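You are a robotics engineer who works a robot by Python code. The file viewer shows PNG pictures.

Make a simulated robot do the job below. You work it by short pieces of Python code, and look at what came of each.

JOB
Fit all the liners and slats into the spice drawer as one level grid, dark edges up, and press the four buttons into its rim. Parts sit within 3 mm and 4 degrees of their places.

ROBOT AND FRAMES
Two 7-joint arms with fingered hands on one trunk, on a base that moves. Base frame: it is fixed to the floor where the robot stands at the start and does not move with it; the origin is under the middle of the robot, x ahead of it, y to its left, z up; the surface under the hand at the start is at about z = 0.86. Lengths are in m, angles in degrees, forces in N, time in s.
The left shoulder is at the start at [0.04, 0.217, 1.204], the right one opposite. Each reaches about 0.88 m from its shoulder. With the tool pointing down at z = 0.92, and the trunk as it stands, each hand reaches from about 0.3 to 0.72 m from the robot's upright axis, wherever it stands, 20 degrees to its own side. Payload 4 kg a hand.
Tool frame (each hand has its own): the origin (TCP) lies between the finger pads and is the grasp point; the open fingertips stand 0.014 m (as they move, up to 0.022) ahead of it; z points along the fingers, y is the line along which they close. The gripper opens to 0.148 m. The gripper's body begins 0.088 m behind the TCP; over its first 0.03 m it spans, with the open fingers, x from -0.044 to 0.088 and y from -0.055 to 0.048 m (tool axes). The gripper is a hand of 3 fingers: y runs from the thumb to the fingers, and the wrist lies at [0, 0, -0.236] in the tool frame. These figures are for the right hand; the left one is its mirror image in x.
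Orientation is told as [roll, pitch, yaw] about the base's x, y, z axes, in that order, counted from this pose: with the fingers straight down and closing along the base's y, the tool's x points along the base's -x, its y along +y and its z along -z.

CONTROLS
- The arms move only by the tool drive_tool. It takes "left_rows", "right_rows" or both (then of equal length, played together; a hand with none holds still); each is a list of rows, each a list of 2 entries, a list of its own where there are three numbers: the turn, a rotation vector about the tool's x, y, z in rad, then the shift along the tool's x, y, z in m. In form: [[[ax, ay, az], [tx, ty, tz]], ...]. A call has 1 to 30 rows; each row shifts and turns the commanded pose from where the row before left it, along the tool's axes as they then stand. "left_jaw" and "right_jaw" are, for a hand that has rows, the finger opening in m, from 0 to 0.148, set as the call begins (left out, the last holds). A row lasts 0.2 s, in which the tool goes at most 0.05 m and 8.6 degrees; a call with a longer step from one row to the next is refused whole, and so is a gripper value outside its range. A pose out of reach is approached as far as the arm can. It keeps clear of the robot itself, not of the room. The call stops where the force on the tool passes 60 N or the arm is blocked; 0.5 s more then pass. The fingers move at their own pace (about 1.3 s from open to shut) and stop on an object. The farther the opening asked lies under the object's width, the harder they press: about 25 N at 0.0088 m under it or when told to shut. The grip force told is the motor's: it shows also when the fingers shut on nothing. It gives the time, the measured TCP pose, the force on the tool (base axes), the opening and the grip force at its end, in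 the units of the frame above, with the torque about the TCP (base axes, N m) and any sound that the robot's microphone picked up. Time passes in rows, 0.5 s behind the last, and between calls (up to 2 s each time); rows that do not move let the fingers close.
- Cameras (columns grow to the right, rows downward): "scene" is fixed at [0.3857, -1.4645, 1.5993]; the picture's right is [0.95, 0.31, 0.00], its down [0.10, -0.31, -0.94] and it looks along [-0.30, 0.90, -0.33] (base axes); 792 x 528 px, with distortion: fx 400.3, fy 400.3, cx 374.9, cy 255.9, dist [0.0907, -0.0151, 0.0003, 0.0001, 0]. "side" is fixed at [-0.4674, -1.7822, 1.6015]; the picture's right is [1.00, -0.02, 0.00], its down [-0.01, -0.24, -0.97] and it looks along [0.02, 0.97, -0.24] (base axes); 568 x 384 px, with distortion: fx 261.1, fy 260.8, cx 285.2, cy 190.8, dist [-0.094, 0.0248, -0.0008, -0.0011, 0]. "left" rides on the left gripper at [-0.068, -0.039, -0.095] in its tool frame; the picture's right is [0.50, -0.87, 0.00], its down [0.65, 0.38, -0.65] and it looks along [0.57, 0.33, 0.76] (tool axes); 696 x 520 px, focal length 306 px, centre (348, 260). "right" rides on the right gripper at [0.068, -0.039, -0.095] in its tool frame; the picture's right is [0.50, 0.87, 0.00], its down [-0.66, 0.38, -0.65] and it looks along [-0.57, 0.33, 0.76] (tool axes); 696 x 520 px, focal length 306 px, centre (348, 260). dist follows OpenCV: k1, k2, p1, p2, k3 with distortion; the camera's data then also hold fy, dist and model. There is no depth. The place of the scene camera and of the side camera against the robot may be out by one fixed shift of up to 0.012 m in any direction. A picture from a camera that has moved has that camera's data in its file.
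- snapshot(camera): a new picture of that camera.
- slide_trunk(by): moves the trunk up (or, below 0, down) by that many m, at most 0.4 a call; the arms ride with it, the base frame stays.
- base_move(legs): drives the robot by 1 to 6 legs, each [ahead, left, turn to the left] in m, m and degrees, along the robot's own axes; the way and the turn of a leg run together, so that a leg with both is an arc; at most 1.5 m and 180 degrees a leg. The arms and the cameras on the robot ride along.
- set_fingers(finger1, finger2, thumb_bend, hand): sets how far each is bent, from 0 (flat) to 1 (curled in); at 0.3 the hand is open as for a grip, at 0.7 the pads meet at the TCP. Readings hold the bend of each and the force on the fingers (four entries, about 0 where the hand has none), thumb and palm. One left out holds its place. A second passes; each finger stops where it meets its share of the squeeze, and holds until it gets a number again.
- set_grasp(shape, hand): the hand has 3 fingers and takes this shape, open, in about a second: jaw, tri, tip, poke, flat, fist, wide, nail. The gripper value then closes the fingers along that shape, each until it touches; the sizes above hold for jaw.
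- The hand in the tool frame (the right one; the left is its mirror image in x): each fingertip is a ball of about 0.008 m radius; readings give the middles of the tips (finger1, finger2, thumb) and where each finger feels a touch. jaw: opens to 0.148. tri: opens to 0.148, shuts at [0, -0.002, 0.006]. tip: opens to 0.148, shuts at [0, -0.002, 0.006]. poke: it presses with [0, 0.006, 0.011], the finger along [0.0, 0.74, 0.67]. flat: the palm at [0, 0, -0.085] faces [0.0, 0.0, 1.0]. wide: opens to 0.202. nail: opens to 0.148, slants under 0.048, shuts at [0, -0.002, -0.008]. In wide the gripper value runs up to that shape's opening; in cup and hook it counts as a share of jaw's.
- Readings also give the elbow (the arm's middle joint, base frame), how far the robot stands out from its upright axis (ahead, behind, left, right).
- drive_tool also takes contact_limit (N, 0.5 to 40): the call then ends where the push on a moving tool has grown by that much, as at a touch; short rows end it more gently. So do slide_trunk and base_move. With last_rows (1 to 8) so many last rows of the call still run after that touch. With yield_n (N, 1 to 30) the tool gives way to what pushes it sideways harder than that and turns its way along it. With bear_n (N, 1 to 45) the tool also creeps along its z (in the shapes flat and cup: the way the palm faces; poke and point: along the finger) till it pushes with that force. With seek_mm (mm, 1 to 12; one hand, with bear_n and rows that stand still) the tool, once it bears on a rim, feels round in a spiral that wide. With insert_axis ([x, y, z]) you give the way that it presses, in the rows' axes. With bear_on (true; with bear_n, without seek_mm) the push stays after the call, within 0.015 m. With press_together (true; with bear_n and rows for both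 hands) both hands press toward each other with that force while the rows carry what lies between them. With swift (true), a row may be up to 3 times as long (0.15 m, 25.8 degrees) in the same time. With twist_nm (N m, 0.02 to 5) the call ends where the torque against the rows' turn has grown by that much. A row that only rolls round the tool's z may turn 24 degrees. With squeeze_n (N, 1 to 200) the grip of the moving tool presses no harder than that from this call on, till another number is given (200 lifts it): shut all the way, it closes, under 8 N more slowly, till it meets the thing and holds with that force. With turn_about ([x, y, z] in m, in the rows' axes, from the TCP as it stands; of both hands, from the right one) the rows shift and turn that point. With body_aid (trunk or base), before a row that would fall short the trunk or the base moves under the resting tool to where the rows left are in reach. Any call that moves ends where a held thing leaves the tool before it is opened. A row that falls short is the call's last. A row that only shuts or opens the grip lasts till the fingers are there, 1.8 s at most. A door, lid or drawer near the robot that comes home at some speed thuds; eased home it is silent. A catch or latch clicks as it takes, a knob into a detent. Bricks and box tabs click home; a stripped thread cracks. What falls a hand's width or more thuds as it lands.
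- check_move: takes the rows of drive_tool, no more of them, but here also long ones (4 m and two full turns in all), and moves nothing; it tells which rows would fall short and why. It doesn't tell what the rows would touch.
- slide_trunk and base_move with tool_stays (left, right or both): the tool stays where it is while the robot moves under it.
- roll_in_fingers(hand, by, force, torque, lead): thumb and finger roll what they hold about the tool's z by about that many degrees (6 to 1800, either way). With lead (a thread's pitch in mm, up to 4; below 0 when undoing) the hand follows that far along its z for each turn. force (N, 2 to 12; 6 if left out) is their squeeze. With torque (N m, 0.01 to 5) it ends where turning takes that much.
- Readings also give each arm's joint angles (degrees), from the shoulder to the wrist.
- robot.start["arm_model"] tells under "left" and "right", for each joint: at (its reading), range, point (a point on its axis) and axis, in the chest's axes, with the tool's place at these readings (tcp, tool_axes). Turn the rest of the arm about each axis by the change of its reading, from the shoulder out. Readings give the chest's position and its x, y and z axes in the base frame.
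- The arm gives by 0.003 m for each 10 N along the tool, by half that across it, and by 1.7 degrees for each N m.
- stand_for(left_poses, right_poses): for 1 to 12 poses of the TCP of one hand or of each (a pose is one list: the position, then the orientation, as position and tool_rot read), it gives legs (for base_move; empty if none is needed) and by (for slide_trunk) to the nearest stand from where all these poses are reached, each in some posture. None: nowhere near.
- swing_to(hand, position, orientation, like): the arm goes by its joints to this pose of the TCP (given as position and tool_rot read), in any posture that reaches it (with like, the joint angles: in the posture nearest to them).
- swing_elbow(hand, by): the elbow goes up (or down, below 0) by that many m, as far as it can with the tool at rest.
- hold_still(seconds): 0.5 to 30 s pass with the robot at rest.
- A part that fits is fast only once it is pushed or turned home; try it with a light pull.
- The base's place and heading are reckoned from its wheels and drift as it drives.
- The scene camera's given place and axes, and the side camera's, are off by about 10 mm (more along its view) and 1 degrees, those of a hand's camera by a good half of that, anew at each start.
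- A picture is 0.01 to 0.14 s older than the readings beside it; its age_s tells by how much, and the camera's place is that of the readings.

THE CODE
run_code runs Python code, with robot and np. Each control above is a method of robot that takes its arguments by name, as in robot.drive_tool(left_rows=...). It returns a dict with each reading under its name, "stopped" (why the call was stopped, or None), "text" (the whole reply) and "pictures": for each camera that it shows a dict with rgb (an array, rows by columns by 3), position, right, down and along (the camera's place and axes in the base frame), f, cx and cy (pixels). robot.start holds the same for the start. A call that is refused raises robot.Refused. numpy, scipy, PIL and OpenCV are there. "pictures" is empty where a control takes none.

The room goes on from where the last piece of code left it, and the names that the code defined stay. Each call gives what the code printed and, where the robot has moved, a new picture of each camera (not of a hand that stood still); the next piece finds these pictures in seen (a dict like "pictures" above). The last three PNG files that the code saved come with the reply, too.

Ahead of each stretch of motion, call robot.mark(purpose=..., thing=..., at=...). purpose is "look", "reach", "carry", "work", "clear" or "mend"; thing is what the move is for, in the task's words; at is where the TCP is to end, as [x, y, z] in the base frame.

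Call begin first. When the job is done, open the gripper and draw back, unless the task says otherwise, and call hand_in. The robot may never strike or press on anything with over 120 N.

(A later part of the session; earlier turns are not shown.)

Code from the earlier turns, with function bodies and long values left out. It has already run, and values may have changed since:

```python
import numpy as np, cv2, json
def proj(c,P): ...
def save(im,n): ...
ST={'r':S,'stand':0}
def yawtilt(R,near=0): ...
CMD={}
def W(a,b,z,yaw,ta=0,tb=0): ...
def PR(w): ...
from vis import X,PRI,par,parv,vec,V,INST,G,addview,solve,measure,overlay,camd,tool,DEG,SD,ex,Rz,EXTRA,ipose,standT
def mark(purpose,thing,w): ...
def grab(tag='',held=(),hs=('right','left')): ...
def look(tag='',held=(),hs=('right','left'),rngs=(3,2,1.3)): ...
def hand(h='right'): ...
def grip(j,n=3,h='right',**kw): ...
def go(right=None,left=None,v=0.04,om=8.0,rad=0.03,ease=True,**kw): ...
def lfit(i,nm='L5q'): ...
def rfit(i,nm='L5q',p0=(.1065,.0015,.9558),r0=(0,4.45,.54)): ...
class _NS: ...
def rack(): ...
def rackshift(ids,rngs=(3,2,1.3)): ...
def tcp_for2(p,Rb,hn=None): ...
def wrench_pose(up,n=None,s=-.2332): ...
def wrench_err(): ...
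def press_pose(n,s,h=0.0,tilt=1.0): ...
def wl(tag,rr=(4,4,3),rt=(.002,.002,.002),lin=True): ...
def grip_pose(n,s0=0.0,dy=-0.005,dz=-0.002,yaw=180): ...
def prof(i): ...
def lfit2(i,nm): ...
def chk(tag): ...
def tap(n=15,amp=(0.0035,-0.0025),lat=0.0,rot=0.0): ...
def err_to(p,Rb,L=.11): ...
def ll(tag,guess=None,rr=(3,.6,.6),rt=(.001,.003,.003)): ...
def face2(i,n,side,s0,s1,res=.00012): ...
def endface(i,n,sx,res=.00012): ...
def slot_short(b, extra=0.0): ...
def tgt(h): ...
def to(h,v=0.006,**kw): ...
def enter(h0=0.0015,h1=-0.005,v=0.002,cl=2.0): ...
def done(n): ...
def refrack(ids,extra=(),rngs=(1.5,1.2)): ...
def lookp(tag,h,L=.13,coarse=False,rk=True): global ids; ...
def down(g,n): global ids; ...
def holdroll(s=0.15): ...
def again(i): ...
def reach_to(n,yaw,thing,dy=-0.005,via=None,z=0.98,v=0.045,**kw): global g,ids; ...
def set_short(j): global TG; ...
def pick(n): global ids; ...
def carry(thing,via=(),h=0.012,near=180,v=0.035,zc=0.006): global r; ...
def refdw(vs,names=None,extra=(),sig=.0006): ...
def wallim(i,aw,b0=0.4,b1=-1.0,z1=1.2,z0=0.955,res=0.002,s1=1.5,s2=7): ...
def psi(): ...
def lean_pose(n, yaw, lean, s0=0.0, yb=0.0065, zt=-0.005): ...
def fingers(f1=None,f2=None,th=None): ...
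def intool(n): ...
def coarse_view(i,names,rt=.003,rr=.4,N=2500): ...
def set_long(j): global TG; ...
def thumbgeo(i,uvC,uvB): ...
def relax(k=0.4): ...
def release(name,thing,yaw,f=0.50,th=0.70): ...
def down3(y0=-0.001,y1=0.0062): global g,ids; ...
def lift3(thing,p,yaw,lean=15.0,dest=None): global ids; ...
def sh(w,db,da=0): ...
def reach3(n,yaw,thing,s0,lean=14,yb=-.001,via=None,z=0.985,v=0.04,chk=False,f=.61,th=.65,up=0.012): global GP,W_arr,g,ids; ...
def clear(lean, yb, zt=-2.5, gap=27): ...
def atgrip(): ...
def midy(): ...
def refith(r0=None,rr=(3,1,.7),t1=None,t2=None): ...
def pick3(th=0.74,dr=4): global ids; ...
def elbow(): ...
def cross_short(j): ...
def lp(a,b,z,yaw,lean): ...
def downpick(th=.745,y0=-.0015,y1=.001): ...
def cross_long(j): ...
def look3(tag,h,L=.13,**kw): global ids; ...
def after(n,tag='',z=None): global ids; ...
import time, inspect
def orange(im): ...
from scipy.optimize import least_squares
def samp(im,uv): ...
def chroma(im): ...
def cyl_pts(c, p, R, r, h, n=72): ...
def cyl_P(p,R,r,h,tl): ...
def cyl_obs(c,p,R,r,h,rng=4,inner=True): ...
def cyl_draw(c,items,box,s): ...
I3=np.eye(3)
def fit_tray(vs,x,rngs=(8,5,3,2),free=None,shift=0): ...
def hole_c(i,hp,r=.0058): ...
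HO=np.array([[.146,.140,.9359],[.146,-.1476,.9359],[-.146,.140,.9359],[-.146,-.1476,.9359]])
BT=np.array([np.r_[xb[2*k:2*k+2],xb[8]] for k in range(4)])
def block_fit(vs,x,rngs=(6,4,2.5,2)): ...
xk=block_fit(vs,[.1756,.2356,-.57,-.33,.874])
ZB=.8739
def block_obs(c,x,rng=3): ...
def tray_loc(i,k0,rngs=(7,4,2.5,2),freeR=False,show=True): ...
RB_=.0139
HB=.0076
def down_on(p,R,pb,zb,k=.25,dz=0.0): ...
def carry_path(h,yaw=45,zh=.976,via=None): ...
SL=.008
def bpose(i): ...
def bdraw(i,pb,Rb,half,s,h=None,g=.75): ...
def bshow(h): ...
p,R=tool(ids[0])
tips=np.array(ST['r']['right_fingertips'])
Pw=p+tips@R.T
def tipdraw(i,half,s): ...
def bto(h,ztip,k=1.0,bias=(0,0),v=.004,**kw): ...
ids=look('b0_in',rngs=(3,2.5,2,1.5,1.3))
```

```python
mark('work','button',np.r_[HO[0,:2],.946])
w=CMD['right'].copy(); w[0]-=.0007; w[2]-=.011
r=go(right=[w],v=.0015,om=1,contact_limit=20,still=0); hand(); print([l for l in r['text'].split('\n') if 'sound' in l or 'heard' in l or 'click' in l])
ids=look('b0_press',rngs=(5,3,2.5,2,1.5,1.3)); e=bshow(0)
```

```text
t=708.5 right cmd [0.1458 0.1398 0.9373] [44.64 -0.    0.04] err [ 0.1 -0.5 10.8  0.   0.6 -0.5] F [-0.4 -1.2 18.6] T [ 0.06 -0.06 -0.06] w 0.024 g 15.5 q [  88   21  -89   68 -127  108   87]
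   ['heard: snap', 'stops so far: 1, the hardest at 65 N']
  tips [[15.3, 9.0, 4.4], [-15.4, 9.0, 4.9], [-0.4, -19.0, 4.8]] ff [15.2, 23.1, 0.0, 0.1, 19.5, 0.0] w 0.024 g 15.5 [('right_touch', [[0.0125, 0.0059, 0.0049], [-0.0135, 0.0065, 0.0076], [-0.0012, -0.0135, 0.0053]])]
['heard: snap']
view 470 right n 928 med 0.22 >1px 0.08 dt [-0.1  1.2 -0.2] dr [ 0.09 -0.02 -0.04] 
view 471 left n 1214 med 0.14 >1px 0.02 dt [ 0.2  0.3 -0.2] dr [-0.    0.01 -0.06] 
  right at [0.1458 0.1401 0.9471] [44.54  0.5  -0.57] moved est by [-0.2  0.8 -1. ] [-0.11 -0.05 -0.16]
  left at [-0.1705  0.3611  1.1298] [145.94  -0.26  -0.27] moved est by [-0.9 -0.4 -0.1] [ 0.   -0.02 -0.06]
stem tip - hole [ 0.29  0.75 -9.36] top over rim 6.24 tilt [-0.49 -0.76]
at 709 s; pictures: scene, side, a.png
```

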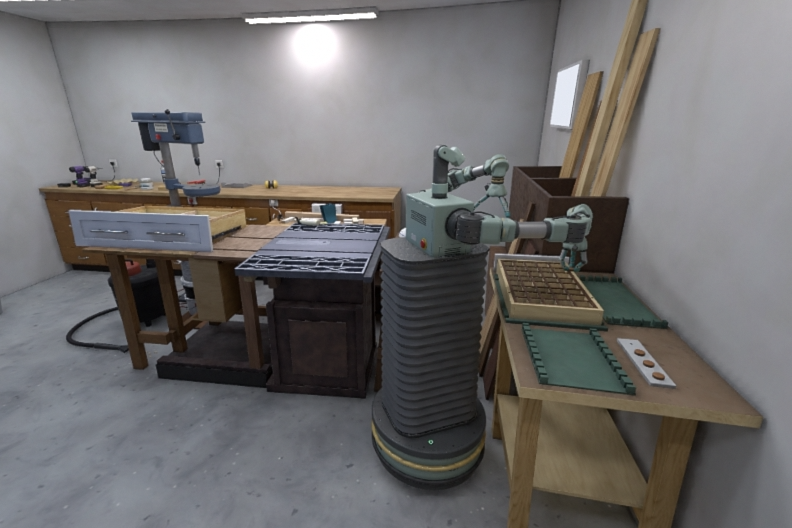

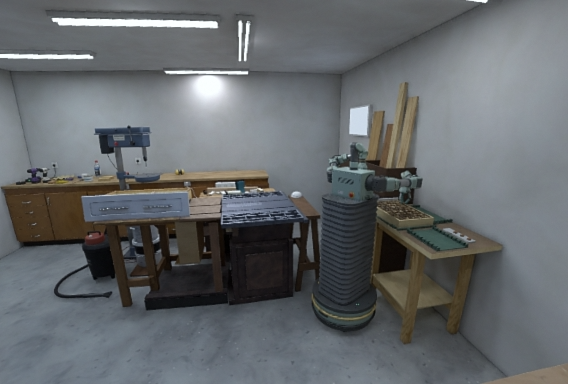

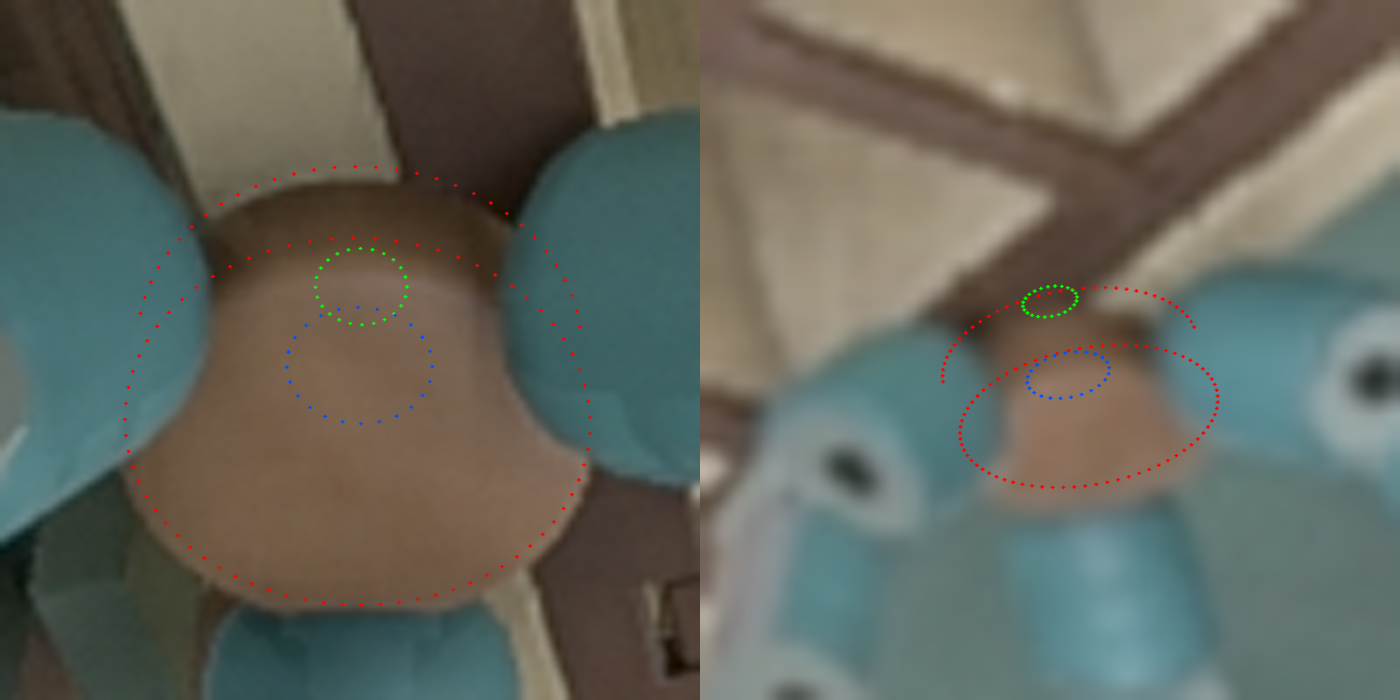

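```python
w=CMD['right'].copy(); w[2]+=.0125
r=go(right=[w],v=.003,om=1,contact_limit=24,still=1); hand()
ids=look('b0_pull',rngs=(5,3,2.5,2,1.5,1.3)); e=bshow(0)
```

```text
t=710.3 right cmd [0.1458 0.1401 0.9596] [44.54  0.5  -0.57] err [ -0.8  -0.8 -13.    0.1  -0.6   0.5] F [ 1.3  2.3 -3.2] T [ 0.05 -0.03 -0.04] w 0.0236 g 16.1 q [  88   21  -89   68 -127  109   87]
   ['stops so far: 1, the hardest at 65 N']
  tips [[15.3, 9.0, 4.4], [-16.8, 9.2, 5.3], [-0.4, -19.0, 4.8]] ff [13.4, 16.9, 0.1, 0.0, 15.0, 0.0] w 0.0236 g 16.1 [('right_touch', [[0.0111, 0.0062, 0.0057], [-0.013, 0.0069, 0.0061], [-0.0014, -0.0141, 0.0055]])]
view 472 right n 934 med 0.24 >1px 0.06 dt [-0.1 -0.5 -0.1] dr [-0.   -0.04 -0.12] 
view 473 left n 1219 med 0.14 >1px 0.02 dt [-0.1 -0.2 -0.2] dr [ 0.09  0.06 -0.08] 
  right at [0.1456 0.1397 0.9482] [44.6   0.05 -0.13] moved est by [0.7 0.3 1.6] [-0.05  0.13 -0.07]
  left at [-0.1691  0.3616  1.1294] [145.94  -0.29  -0.21] moved est by [ 1.5  0.4 -0.4] [ 0.   -0.03  0.06]
stem tip - hole [ 0.    0.17 -8.27] top over rim 7.33 tilt [-0.04 -0.31]
at 710 s; pictures: scene, side, a.png
```

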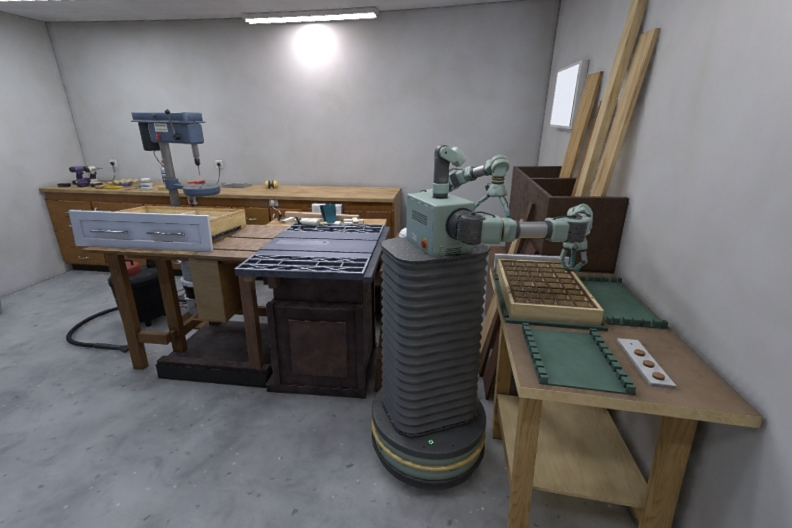

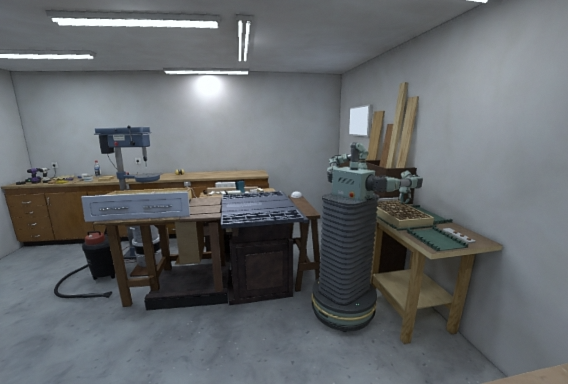

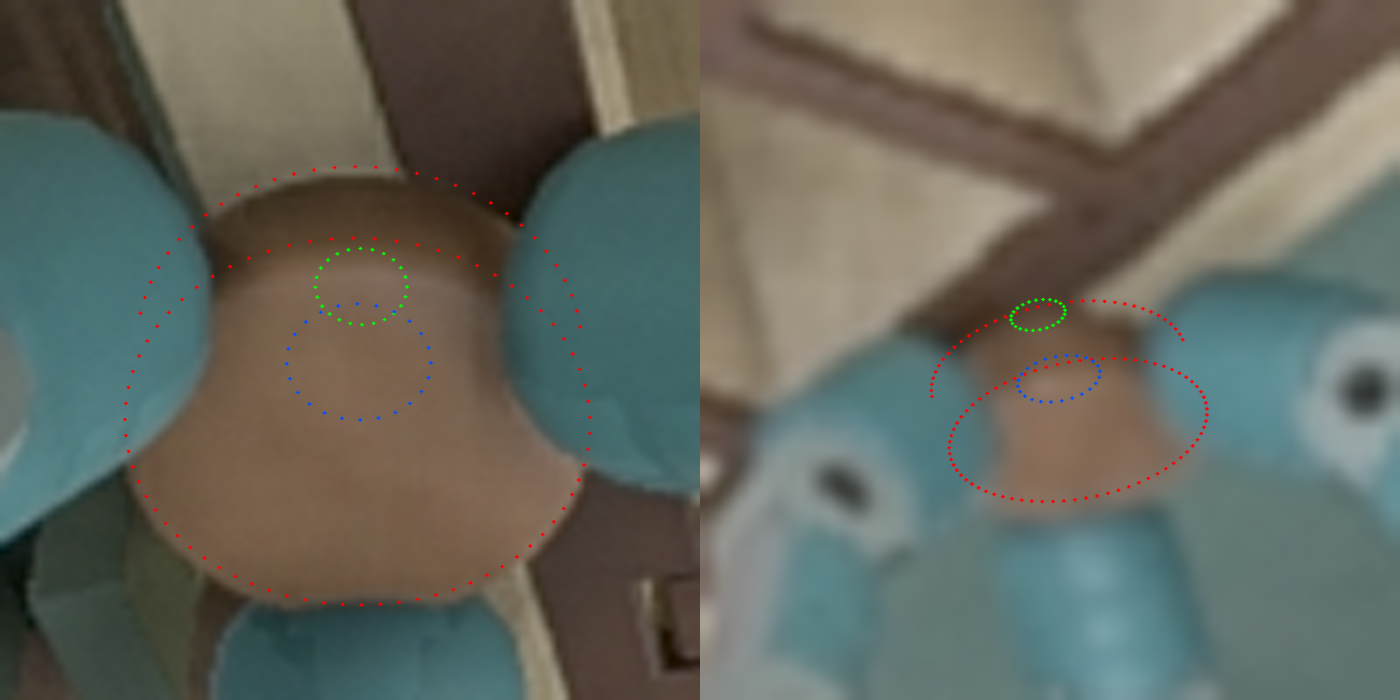

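```python
def leave(h):
    mark('clear','button',np.r_[HO[h,:2],.985])
    grip(.042,n=1)
    return look('left_%d'%h,rngs=(4,3,2.5,2,1.5,1.3))
def seated(i,h,show=True):
    c=camd(i); x=np.r_[HO[h,:2],HO[h,2]+.008]; x0=x.copy()
    for rng in (5,3,2):
        O=cyl_obs2(c,x,I3,RB_,HB,rng)
        f=lambda x: np.r_[((proj(c,cyl_P(x,I3,RB_,HB,[o[0] for o in O]))-np.array([o[1] for o in O]))*np.array([o[2] for o in O])).sum(1),(x-x0)/np.array([.0003,.0003,.01])]
        x=least_squares(f,x,loss='soft_l1',f_scale=.4,x_scale=1e-3).x
    print('button',h,'top centre - hole',((x-HO[h])*1e3).round(2),'n',len(O))
    u=proj(c,x); box=np.array([u[0]-55,u[1]-55,u[0]+55,u[1]+55]).astype(int); box=np.clip(box,0,[696,520,696,520])
    im=cyl_draw(c,[(x,I3,RB_,HB,O)],box,7)
    if show: save(im,'b.png')
    return x
def cyl_obs2(c,p,R,r,h,rng=4):
    out,inn=cyl_pts(c,p,R,r,h); im=c['rgb'].astype(np.float32); O=[]; s=np.arange(-rng,rng+.01,.25); tl=out
    uv=proj(c,cyl_P(p,R,r,h,tl)); tg=proj(c,cyl_P(p,R,r,h,[(t+.01,l) for t,l in tl]))-uv; tg/=np.linalg.norm(tg,axis=1)[:,None]
    nn=np.c_[tg[:,1],-tg[:,0]]; cen=proj(c,p-np.array([l for t,l in tl])[:,None]*h*R[:,2]); nn*=np.sign(((uv-cen)*nn).sum(1))[:,None]
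    for k in range(len(tl)):
        L=uv[k]+s[:,None]*nn[k]; gr=np.linalg.norm(samp(im,L-.75*nn[k])-samp(im,L+.75*nn[k]),axis=1); q=samp(im,L-2*nn[k])
        sc=gr*((q[:,0]>1.15*q[:,1])&(q[:,0]>1.35*q[:,2])); j=int(np.argmax(sc))
        if sc[j]<18 or j in(0,len(s)-1): continue
        w=np.clip(gr[max(0,j-3):j+4]-.6*gr[j],0,None); O.append((tl[k],uv[k]+(w*s[max(0,j-3):j+4]).sum()/w.sum()*nn[k],nn[k],'o'))
    return O
def reach_path(k,yaw=45,via=None):
    c0=CMD['right']; P=[W(c0[0],c0[1],.992,c0[3])]
    if via is not None: P.append(via)
    return P+[W(.19,-.30,.992,yaw),W(BT[k,0],BT[k,1],.945 if k==0 else .95,yaw),W(BT[k,0],BT[k,1],.912,yaw)]
ids=leave(0); seated(ids[0],0)
mark('reach','button',np.r_[BT[1,:2],ZB+.014])
r=go(right=reach_path(1),v=.04,om=6,rad=.03,still=1); hand()
ids=grab('b1_hover'); x,p,R,pb=tray_loc(ids[0],1)
```

```text
t=711.5 None F [-0.2  0.2  0.3] T [ 0.01 -0.    0.  ]
  tips [[23.6, 14.2, 5.0], [-26.0, 15.6, 5.9], [-0.2, -28.9, 5.6]] ff [0.0, 0.0, 0.1, 0.0, 0.0, 0.0] w 0.0417 g 0.0 []
view 474 right n 908 med 0.23 >1px 0.07 dt [-0.6 -0.3  1. ] dr [ 0.12 -0.11 -0.04] 
view 475 left n 1208 med 0.14 >1px 0.02 dt [-0.2 -0.2 -0.2] dr [ 0.09  0.05 -0.08] 
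  right at [0.1449 0.1385 0.949 ] [44.65  0.01 -0.01] moved est by [-0.7 -1.2  0.8] [ 0.05 -0.04  0.12]
  left at [-0.1693  0.3613  1.1294] [145.94  -0.27  -0.22] moved est by [-0.3 -0.3 -0. ] [ 0.    0.02 -0.01]
button 0 top centre - hole [ 0.05 -0.22  8.73] n 61
t=716.4 right cmd [ 0.2055 -0.4198  0.912 ] [45.  0.  0.] err [ 2.1  1.1  0.9  0.2 -0.2 -0.2] F [-0.3 -0.1  0.6] T [-0.   -0.02  0.  ] w 0.0417 g 0.1 q [  87   82  -96   72 -117   97   35]
   ['stops so far: 1, the hardest at 65 N']
  tips [[25.1, 14.8, 5.9], [-26.0, 15.6, 5.9], [-0.2, -28.9, 5.6]] ff [0.0, 0.0, 0.0, 0.0, 0.0, 0.1] w 0.0417 g 0.1 []
tray shift [ 1.44 -0.11 -1.14] own [-0.01 -0.14] dz,dr,dh [-0.   -0.02 -0.  ] n 278 med 0.09
TCP - button top (world) [ 0.22  0.77 29.84] tips over block 24.63 yaw,tilt (np.float64(45.181592306849026), array([-0.2993, -0.1678]))
at 716 s; pictures: scene, right, side, b.png, a.png
```

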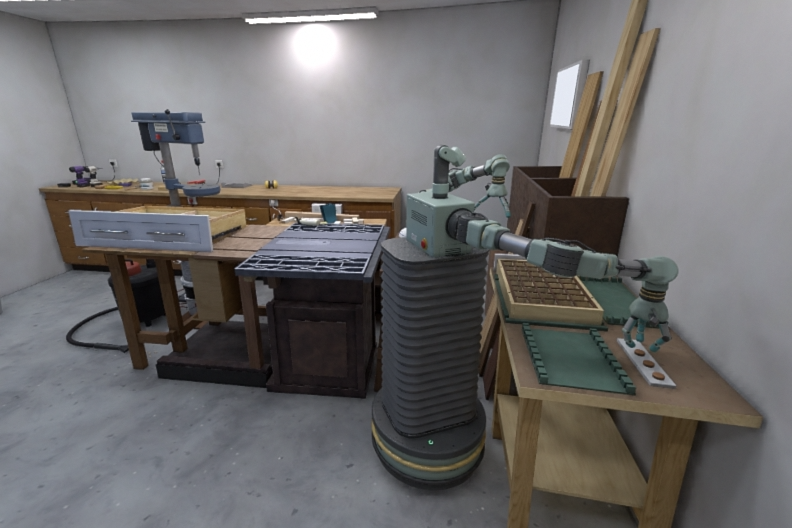

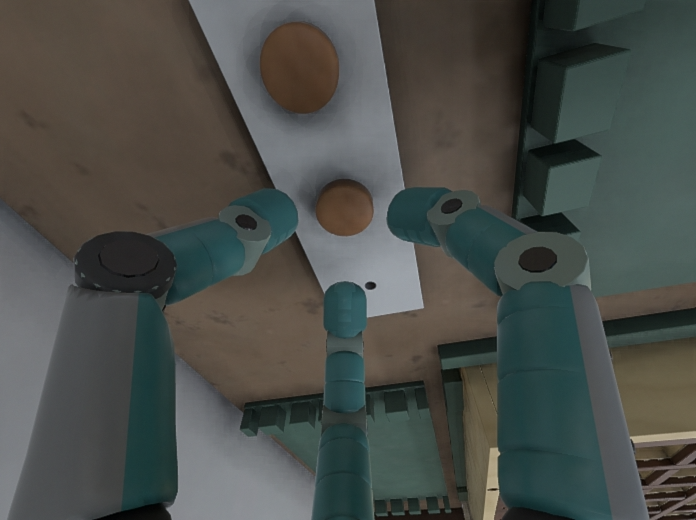

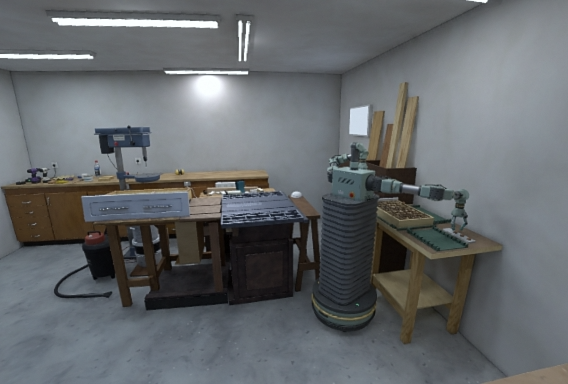

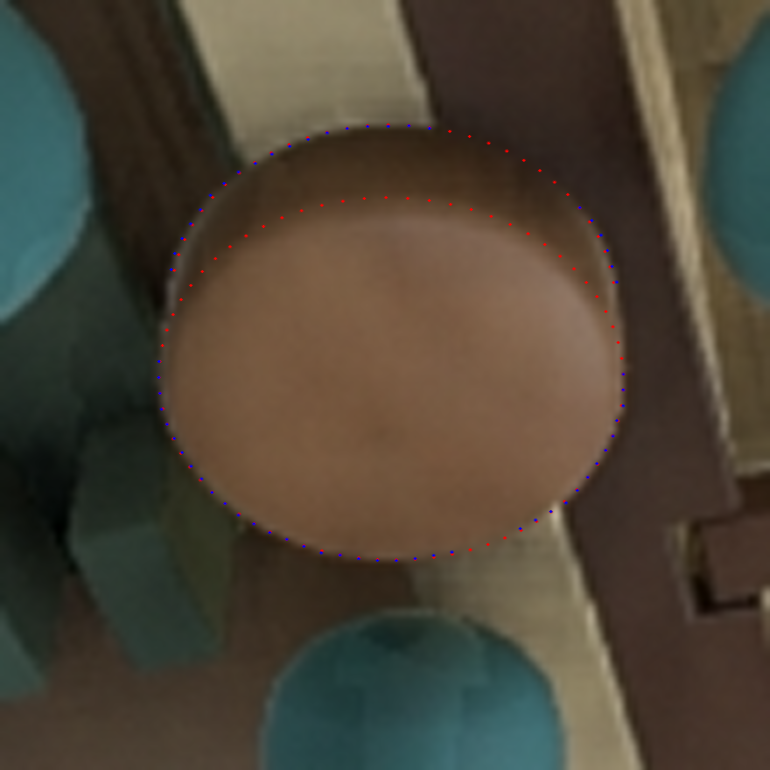

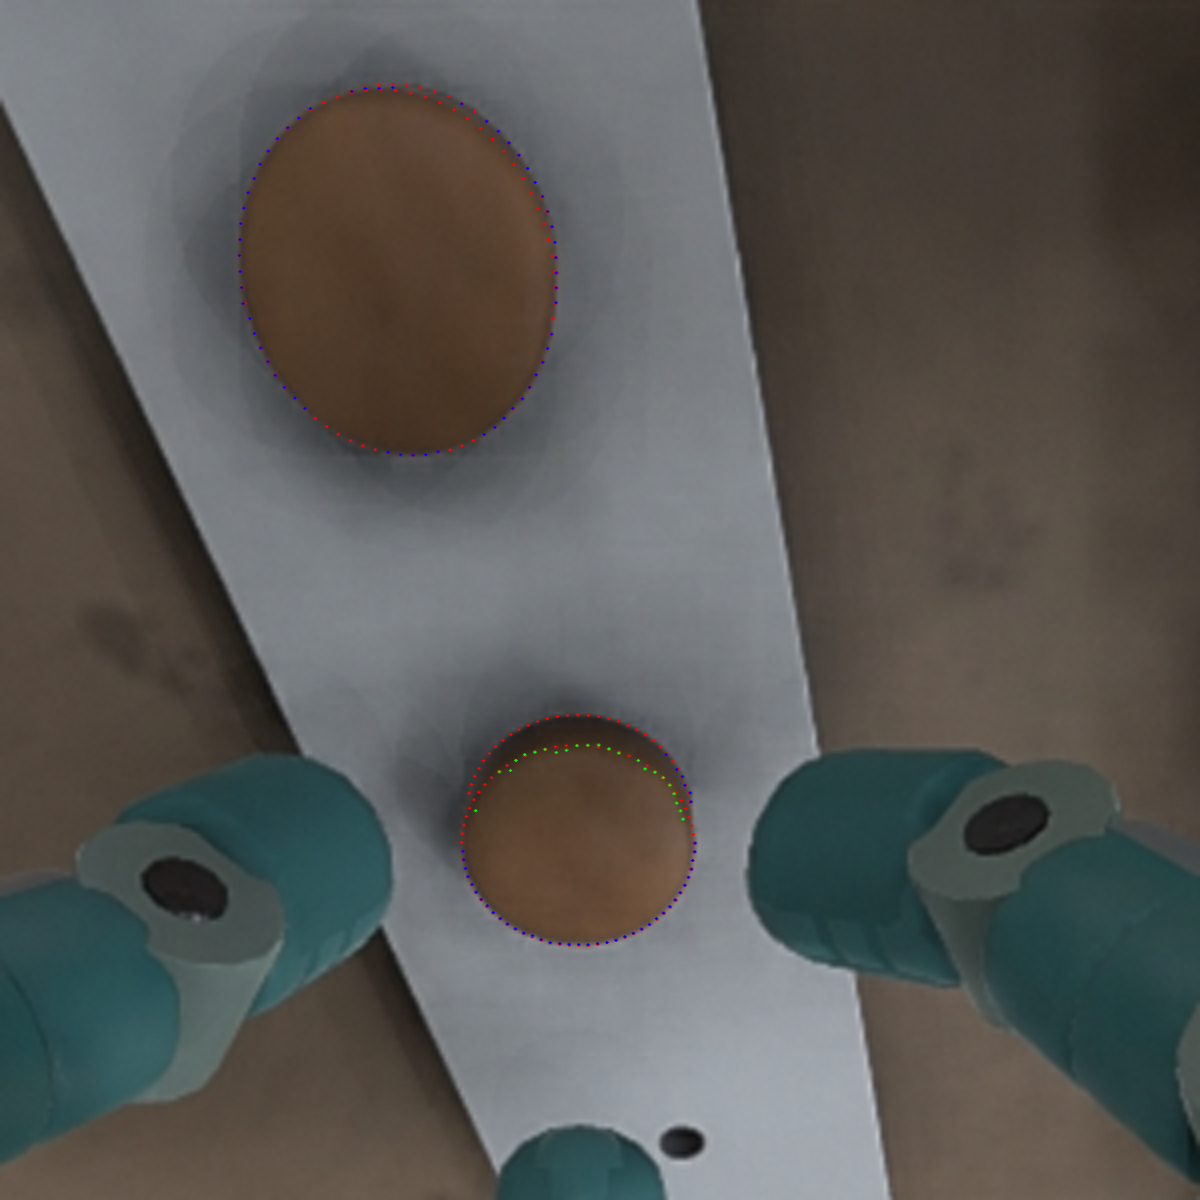

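```python
def down_on(p,R,pb,zb,dz=0.0,k=.8):
    old=CMD['right'].copy(); y,t=yawtilt(R,old[3]); CMD['right']=np.r_[p,y,t]
    CMD['right'][3:]+=.5*(old[3:]-CMD['right'][3:]); q=p[:2]+k*(pb[:2]-p[:2])
    w1=W(q[0],q[1],zb+.014+.008,old[3]); w2=W(q[0],q[1],zb+.014+dz,old[3])
    return go(right=[w1,w2],v=.005,om=1,rad=.003,contact_limit=2.5,still=1)
r=down_on(p,R,pb,xk[4]+x[2]); hand()
ids=grab('b1_down'); x,p,R,pb=tray_loc(ids[0],1)
if np.linalg.norm((p-pb)[:2])<.002 and .0035<(p-pb)[2]<.0058:
    r=grip(0.0,n=1,squeeze_n=16)
    ids=grab('b1_grip'); x,p,R,pb=tray_loc(ids[0],1)
```

```text
t=718.2 right cmd [ 0.207  -0.4199  0.8868] [45.  0.  0.] err [0.6 0.1 2.7 0.3 0.3 0. ] F [0.4 0.2 0. ] T [-0.01  0.04  0.03] w 0.0417 g 0.0 q [  83   81  -96   70 -114   92   35]
   ['stops so far: 1, the hardest at 65 N']
  tips [[25.1, 14.8, 5.9], [-26.0, 15.6, 5.9], [-0.2, -28.9, 5.6]] ff [0.0, 0.1, 0.0, 0.0, 0.0, 0.1] w 0.0417 g 0.0 []
tray shift [ 3.45 -1.42 -0.42] own [ 0.02 -0.04] dz,dr,dh [-0.   -0.01 -0.  ] n 266 med 0.09
TCP - button top (world) [ 0.95 -0.59  6.85] tips over block 1.64 yaw,tilt (np.float64(45.26378192919834), array([0.155 , 0.0309]))
at 718 s; pictures: scene, right, side, a.png
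```

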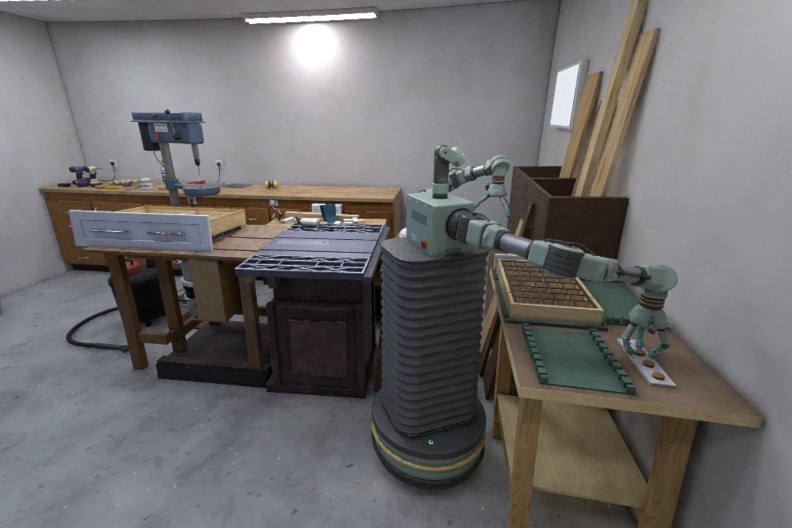

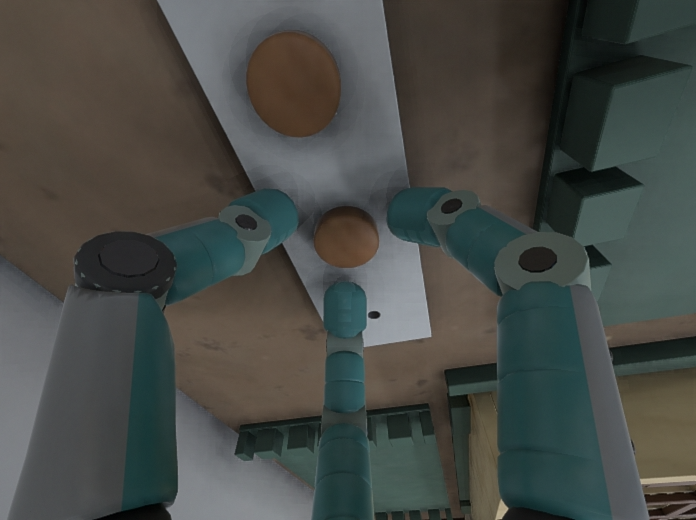

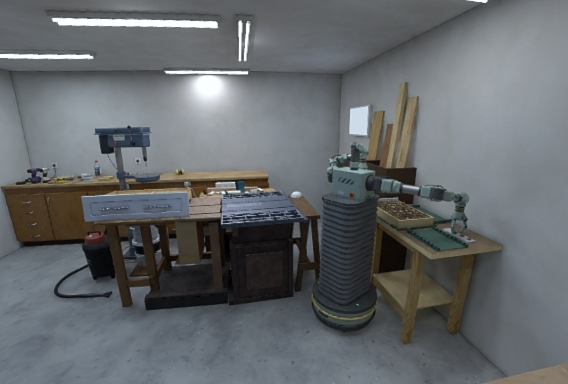

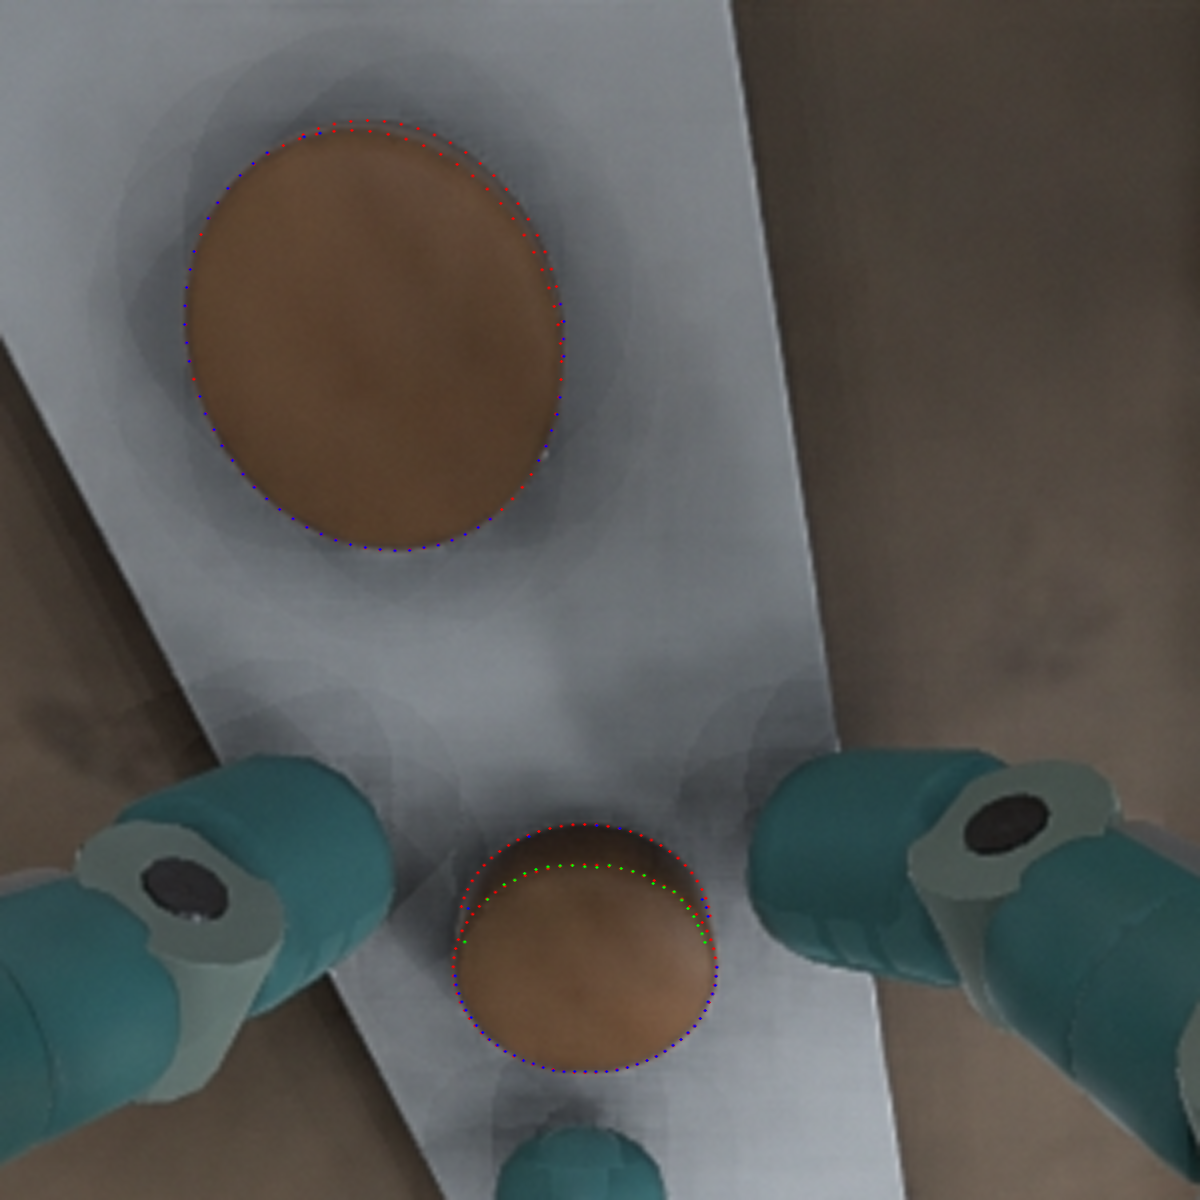

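```python
def nudge(p,pb,zt=.0049):
    w=CMD['right'].copy(); w[:2]+=.6*(pb-p)[:2]; w[2]+=pb[2]+zt-p[2]
    return go(right=[w],v=.003,om=1,contact_limit=2.5)
r=nudge(p,pb)
ids=grab('b1_down2'); x,p,R,pb=tray_loc(ids[0],1)
if np.linalg.norm((p-pb)[:2])<.002 and .003<(p-pb)[2]<.0058:
    r=grip(0.0,n=1,squeeze_n=16)
    ids=grab('b1_grip'); x,p,R,pb=tray_loc(ids[0],1)
```

```text
t=719.3 right cmd [ 0.2065 -0.4196  0.8848] [45.  0.  0.] err [ 1.2 -1.3  2.5  0.3  0.1  0. ] F [-0.2  0.  -0.4] T [ 0.02 -0.02  0.03] w 0.0417 g 0.0 q [  83   81  -96   70 -113   91   36]
   ['stops so far: 1, the hardest at 65 N']
tray shift [ 1.19  0.24 -0.93] own [-0.01 -0.22] dz,dr,dh [-0.   -0.03 -0.  ] n 273 med 0.13
TCP - button top (world) [ 0.07 -0.36  4.61] tips over block -0.60 yaw,tilt (np.float64(45.26695497562058), array([0.2704, 0.0486]))
t=720.7 None F [-0.6 -0.4  0. ] T [-0.01  0.01  0.  ]
  tips [[14.1, 9.1, 4.8], [-18.1, 9.7, 5.3], [0.1, -18.5, 5.1]] ff [12.2, 11.2, 0.0, 0.0, 11.7, 0.0] w 0.0238 g 11.1 [('right_touch', [[0.0106, 0.0059, 0.0062], [-0.0147, 0.007, 0.0055], [-0.0012, -0.0136, 0.0054]])]
tray shift [ 1.18  0.19 -0.85] own [0.76 0.92] dz,dr,dh [-0.   -0.01  0.  ] n 210 med 0.09
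TCP - button top (world) [-0.84 -1.65  4.41] tips over block -0.81 yaw,tilt (np.float64(45.26794004398702), array([0.2573, 0.0674]))
at 721 s; pictures: scene, right, side, a.png
```

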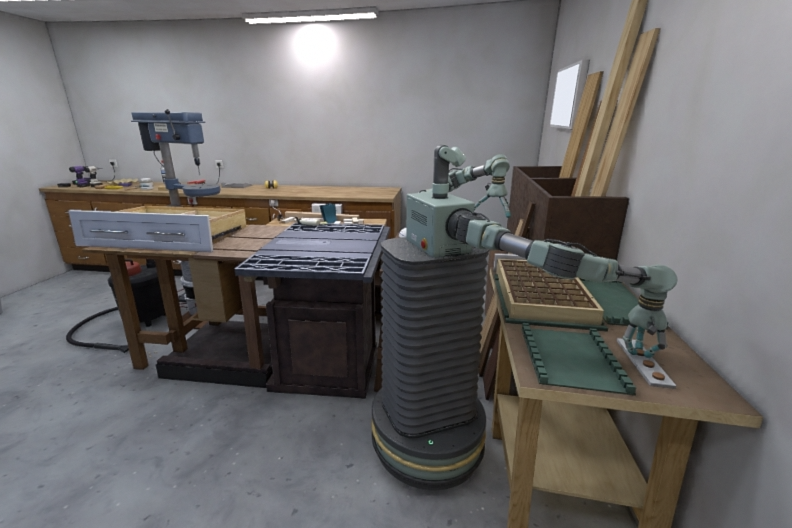

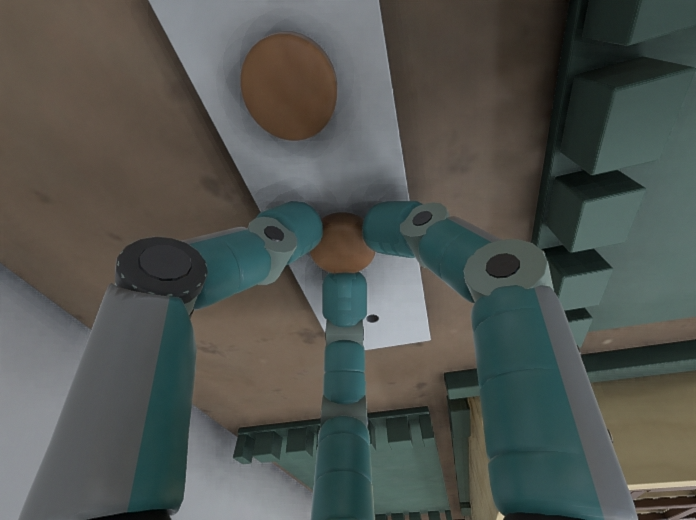

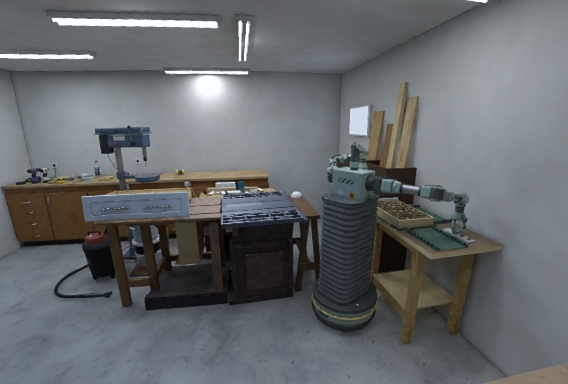

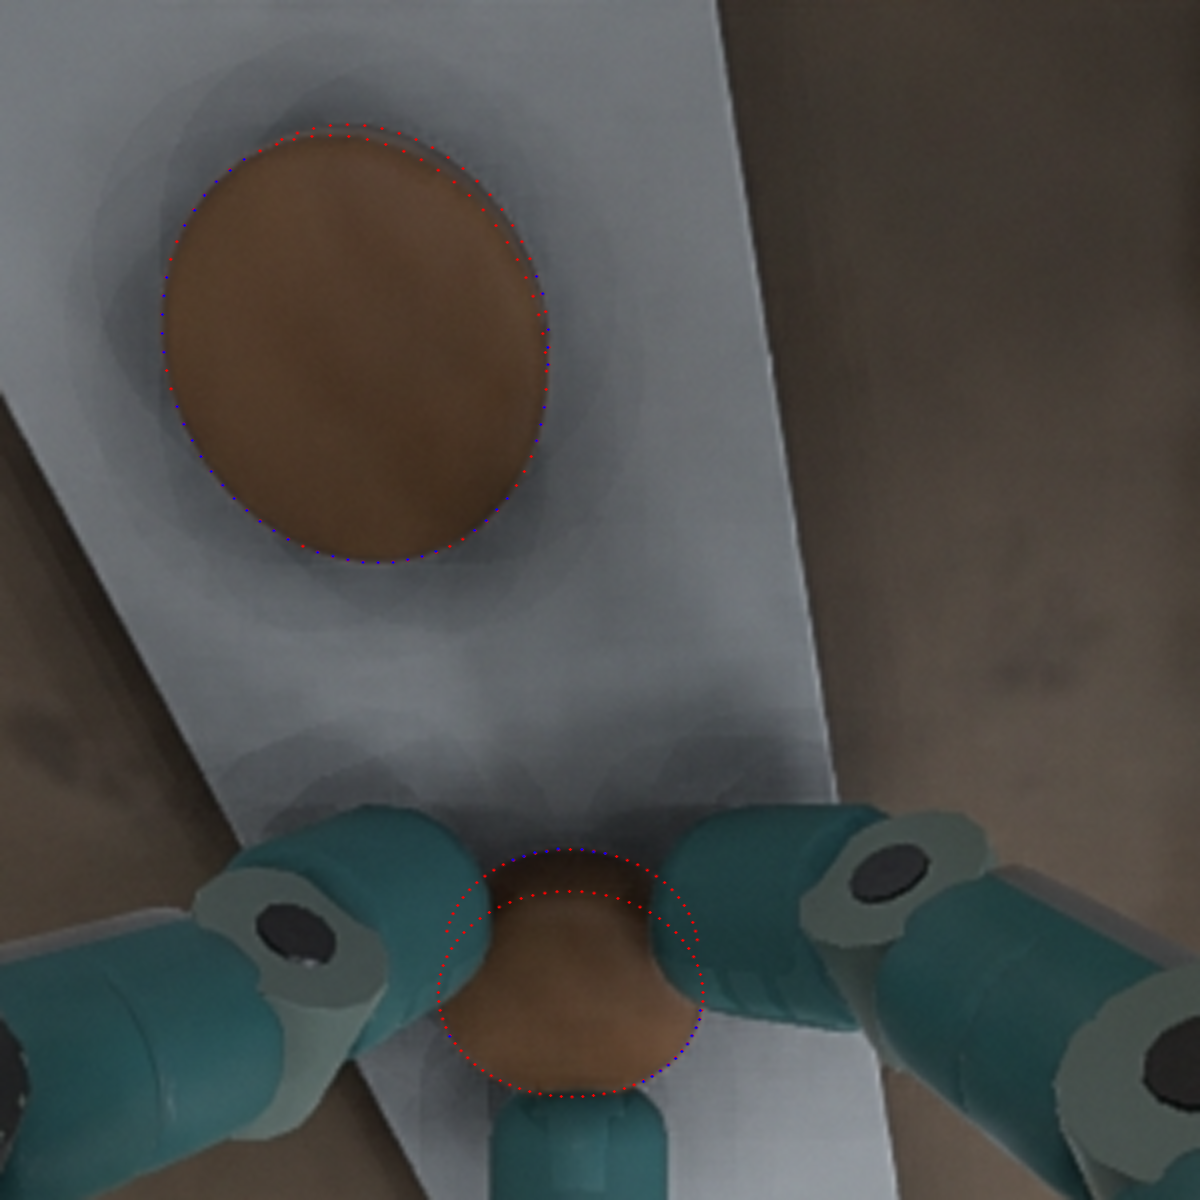

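```python
BH=dict(p=R.T@(pb-p),R=R.T.copy()); print(BH['p']); ON=[2,3]
mark('carry','button',np.r_[HO[1,:2],.949])
w=CMD['right'].copy(); w[2]+=.022
r=go(right=[w],v=.006,om=1); hand()
c0=CMD['right']; pp=[W(c0[0],c0[1],.965,45),W(.185,-.31,1.0,45),W(HO[1,0]+.004,HO[1,1]-.018,1.0,45),W(*HO[1,:2],.985,45),W(*HO[1,:2],.974,45)]
r=go(right=pp,v=.035,om=5,rad=.03,still=1); hand()
ids=look('b1_over',rngs=(6,4,3,2.5,2,1.5,1.3)); e=bshow(1)
```

```text
[-0.0018  0.0005  0.0044]
t=722.3 right cmd [ 0.2065 -0.4196  0.9068] [45.  0.  0.] err [-0.2 -2.1  2.2  0.3  0.1  0. ] F [ 0.  -1.2 -0.7] T [-0.   -0.02 -0.03] w 0.0234 g 10.7 q [  86   82  -96   71 -116   96   34]
   ['stops so far: 1, the hardest at 65 N']
  tips [[15.7, 9.3, 6.2], [-18.1, 9.7, 5.3], [0.2, -18.5, 5.8]] ff [10.1, 10.6, 0.0, 0.0, 10.5, 0.0] w 0.0234 g 10.7 [('right_touch', [[0.0108, 0.0061, 0.0059], [-0.0143, 0.0067, 0.0049], [-0.0008, -0.0132, 0.0056]])]
t=725.1 right cmd [ 0.146  -0.1476  0.974 ] [45.  0.  0.] err [1.8 1.1 2.3 0.1 0.1 0.1] F [-0.1  0.5 -0.5] T [-0.01  0.    0.01] w 0.0238 g 11.5 q [  87   64  -86  101 -127  111   75]
   ['stops so far: 1, the hardest at 65 N']
  tips [[15.7, 9.3, 6.2], [-18.1, 9.7, 5.3], [0.2, -18.5, 5.8]] ff [9.1, 10.6, 0.0, 0.0, 11.0, 0.1] w 0.0238 g 11.5 [('right_touch', [[0.0111, 0.0056, 0.0053], [-0.0143, 0.0067, 0.0048], [-0.0005, -0.014, 0.006]])]
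view 484 right n 1236 med 0.25 >1px 0.07 dt [-0.1  0.7  0.8] dr [ 0.13 -0.06  0.02] 
view 485 left n 1237 med 0.13 >1px 0.01 dt [ 1.3 -0.3  0.1] dr [-0.02 -0.02 -0.06] 
  right at [ 0.1469 -0.1449  0.976 ] [45.14  0.09  0.03] moved est by [0.9 2.7 2. ] [0.14 0.09 0.03]
  left at [-0.1688  0.3598  1.1298] [145.94  -0.19  -0.18] moved est by [ 0.5 -1.5  0.4] [-0.    0.09  0.04]
stem tip - hole [ 1.8   4.28 20.05] top over rim 35.65 tilt [-0.04  0.17]
at 725 s; pictures: scene, right, side, a.png
```

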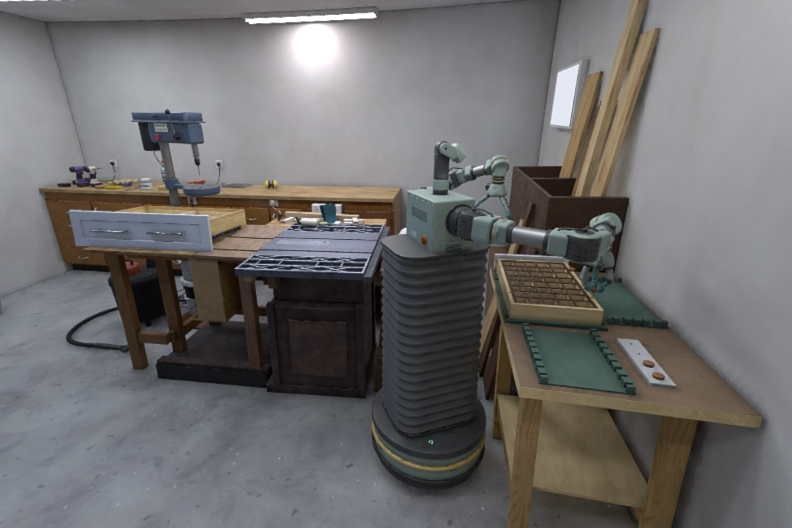

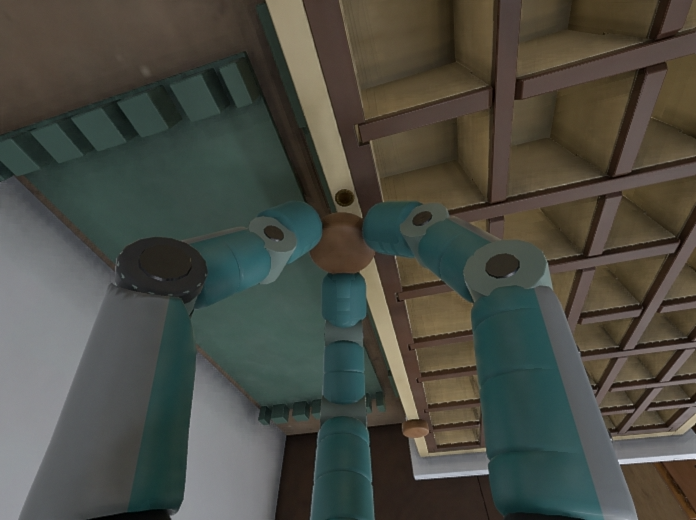

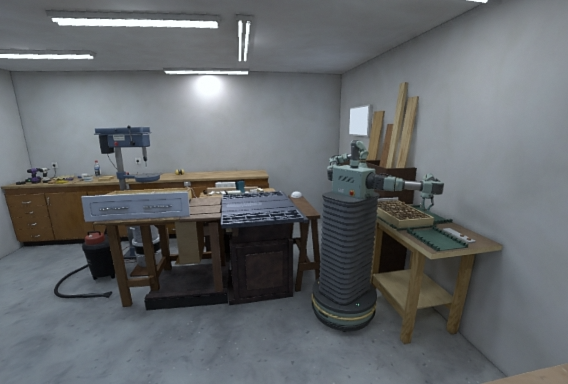

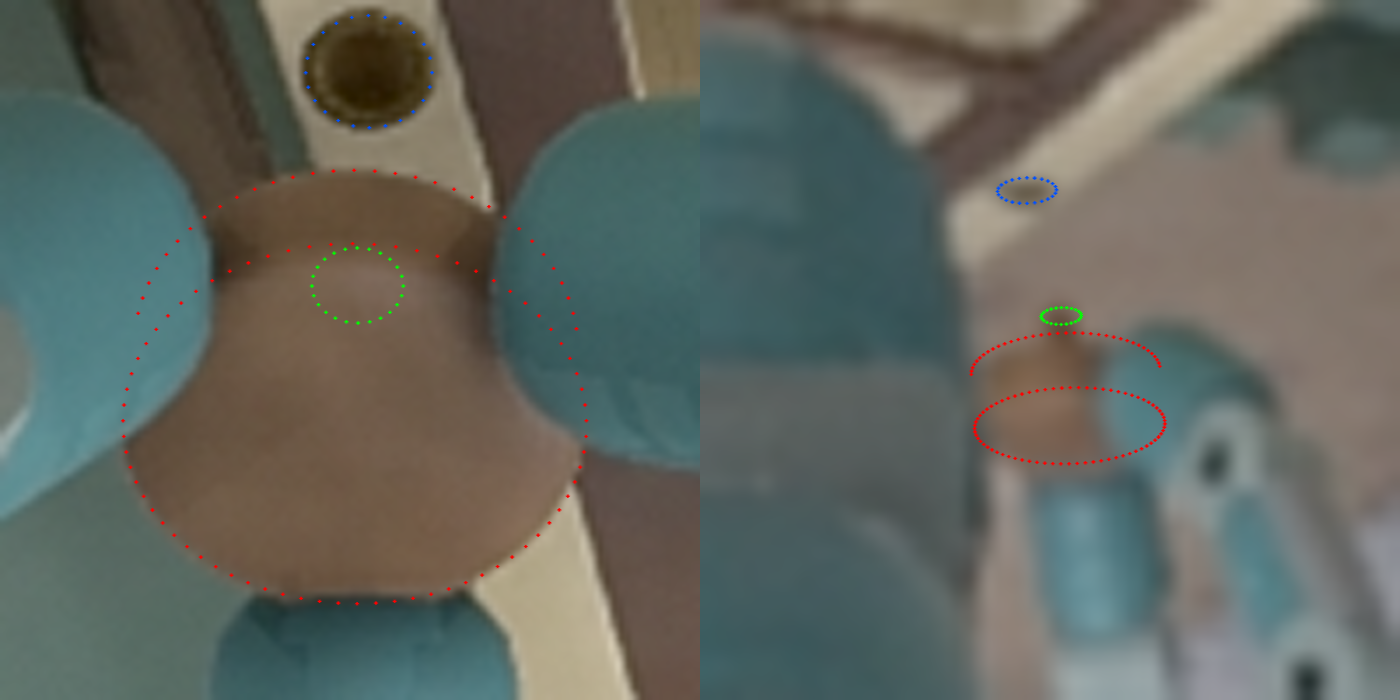

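```python
r=bto(1,.004,k=.85); hand()
ids=look('b1_near',rngs=(3,2.5,2,1.5,1.3)); e=bshow(1)
```

```text
t=726.9 right cmd [ 0.1454 -0.1485  0.9599] [45.14  0.09  0.03] err [ 0.8 -2.8  0.7 -0.1 -0.   0. ] F [ 0.4 -0.6  0.6] T [ 0.03 -0.01 -0.02] w 0.0237 g 11.1 q [  85   65  -86  102 -127  109   76]
   ['stops so far: 1, the hardest at 65 N']
  tips [[15.7, 9.3, 6.2], [-18.1, 9.7, 5.3], [0.2, -18.5, 5.8]] ff [9.0, 10.7, 0.0, 0.0, 11.0, 0.0] w 0.0237 g 11.1 [('right_touch', [[0.0101, 0.0058, 0.0056], [-0.0141, 0.0066, 0.0053], [-0.0013, -0.0136, 0.0052]])]
view 486 right n 1169 med 0.26 >1px 0.08 dt [-0.8  1.1 -0.3] dr [ 0.06 -0.05 -0.  ] 
view 487 left n 1234 med 0.13 >1px 0.01 dt [ 1.3 -0.4  0.2] dr [-0.02 -0.01 -0.05] 
  right at [ 0.1444 -0.1511  0.9616] [45.16  0.12  0.02] moved est by [-1.  -2.5  1.6] [ 0.01  0.03 -0.01]
  left at [-0.1688  0.36    1.1299] [145.94  -0.2   -0.18] moved est by [0.  0.3 0. ] [ 0.   -0.01  0.  ]
stem tip - hole [-0.72 -1.86  5.64] top over rim 21.24 tilt [-0.04  0.14]
at 727 s; pictures: scene, right, side, a.png
```

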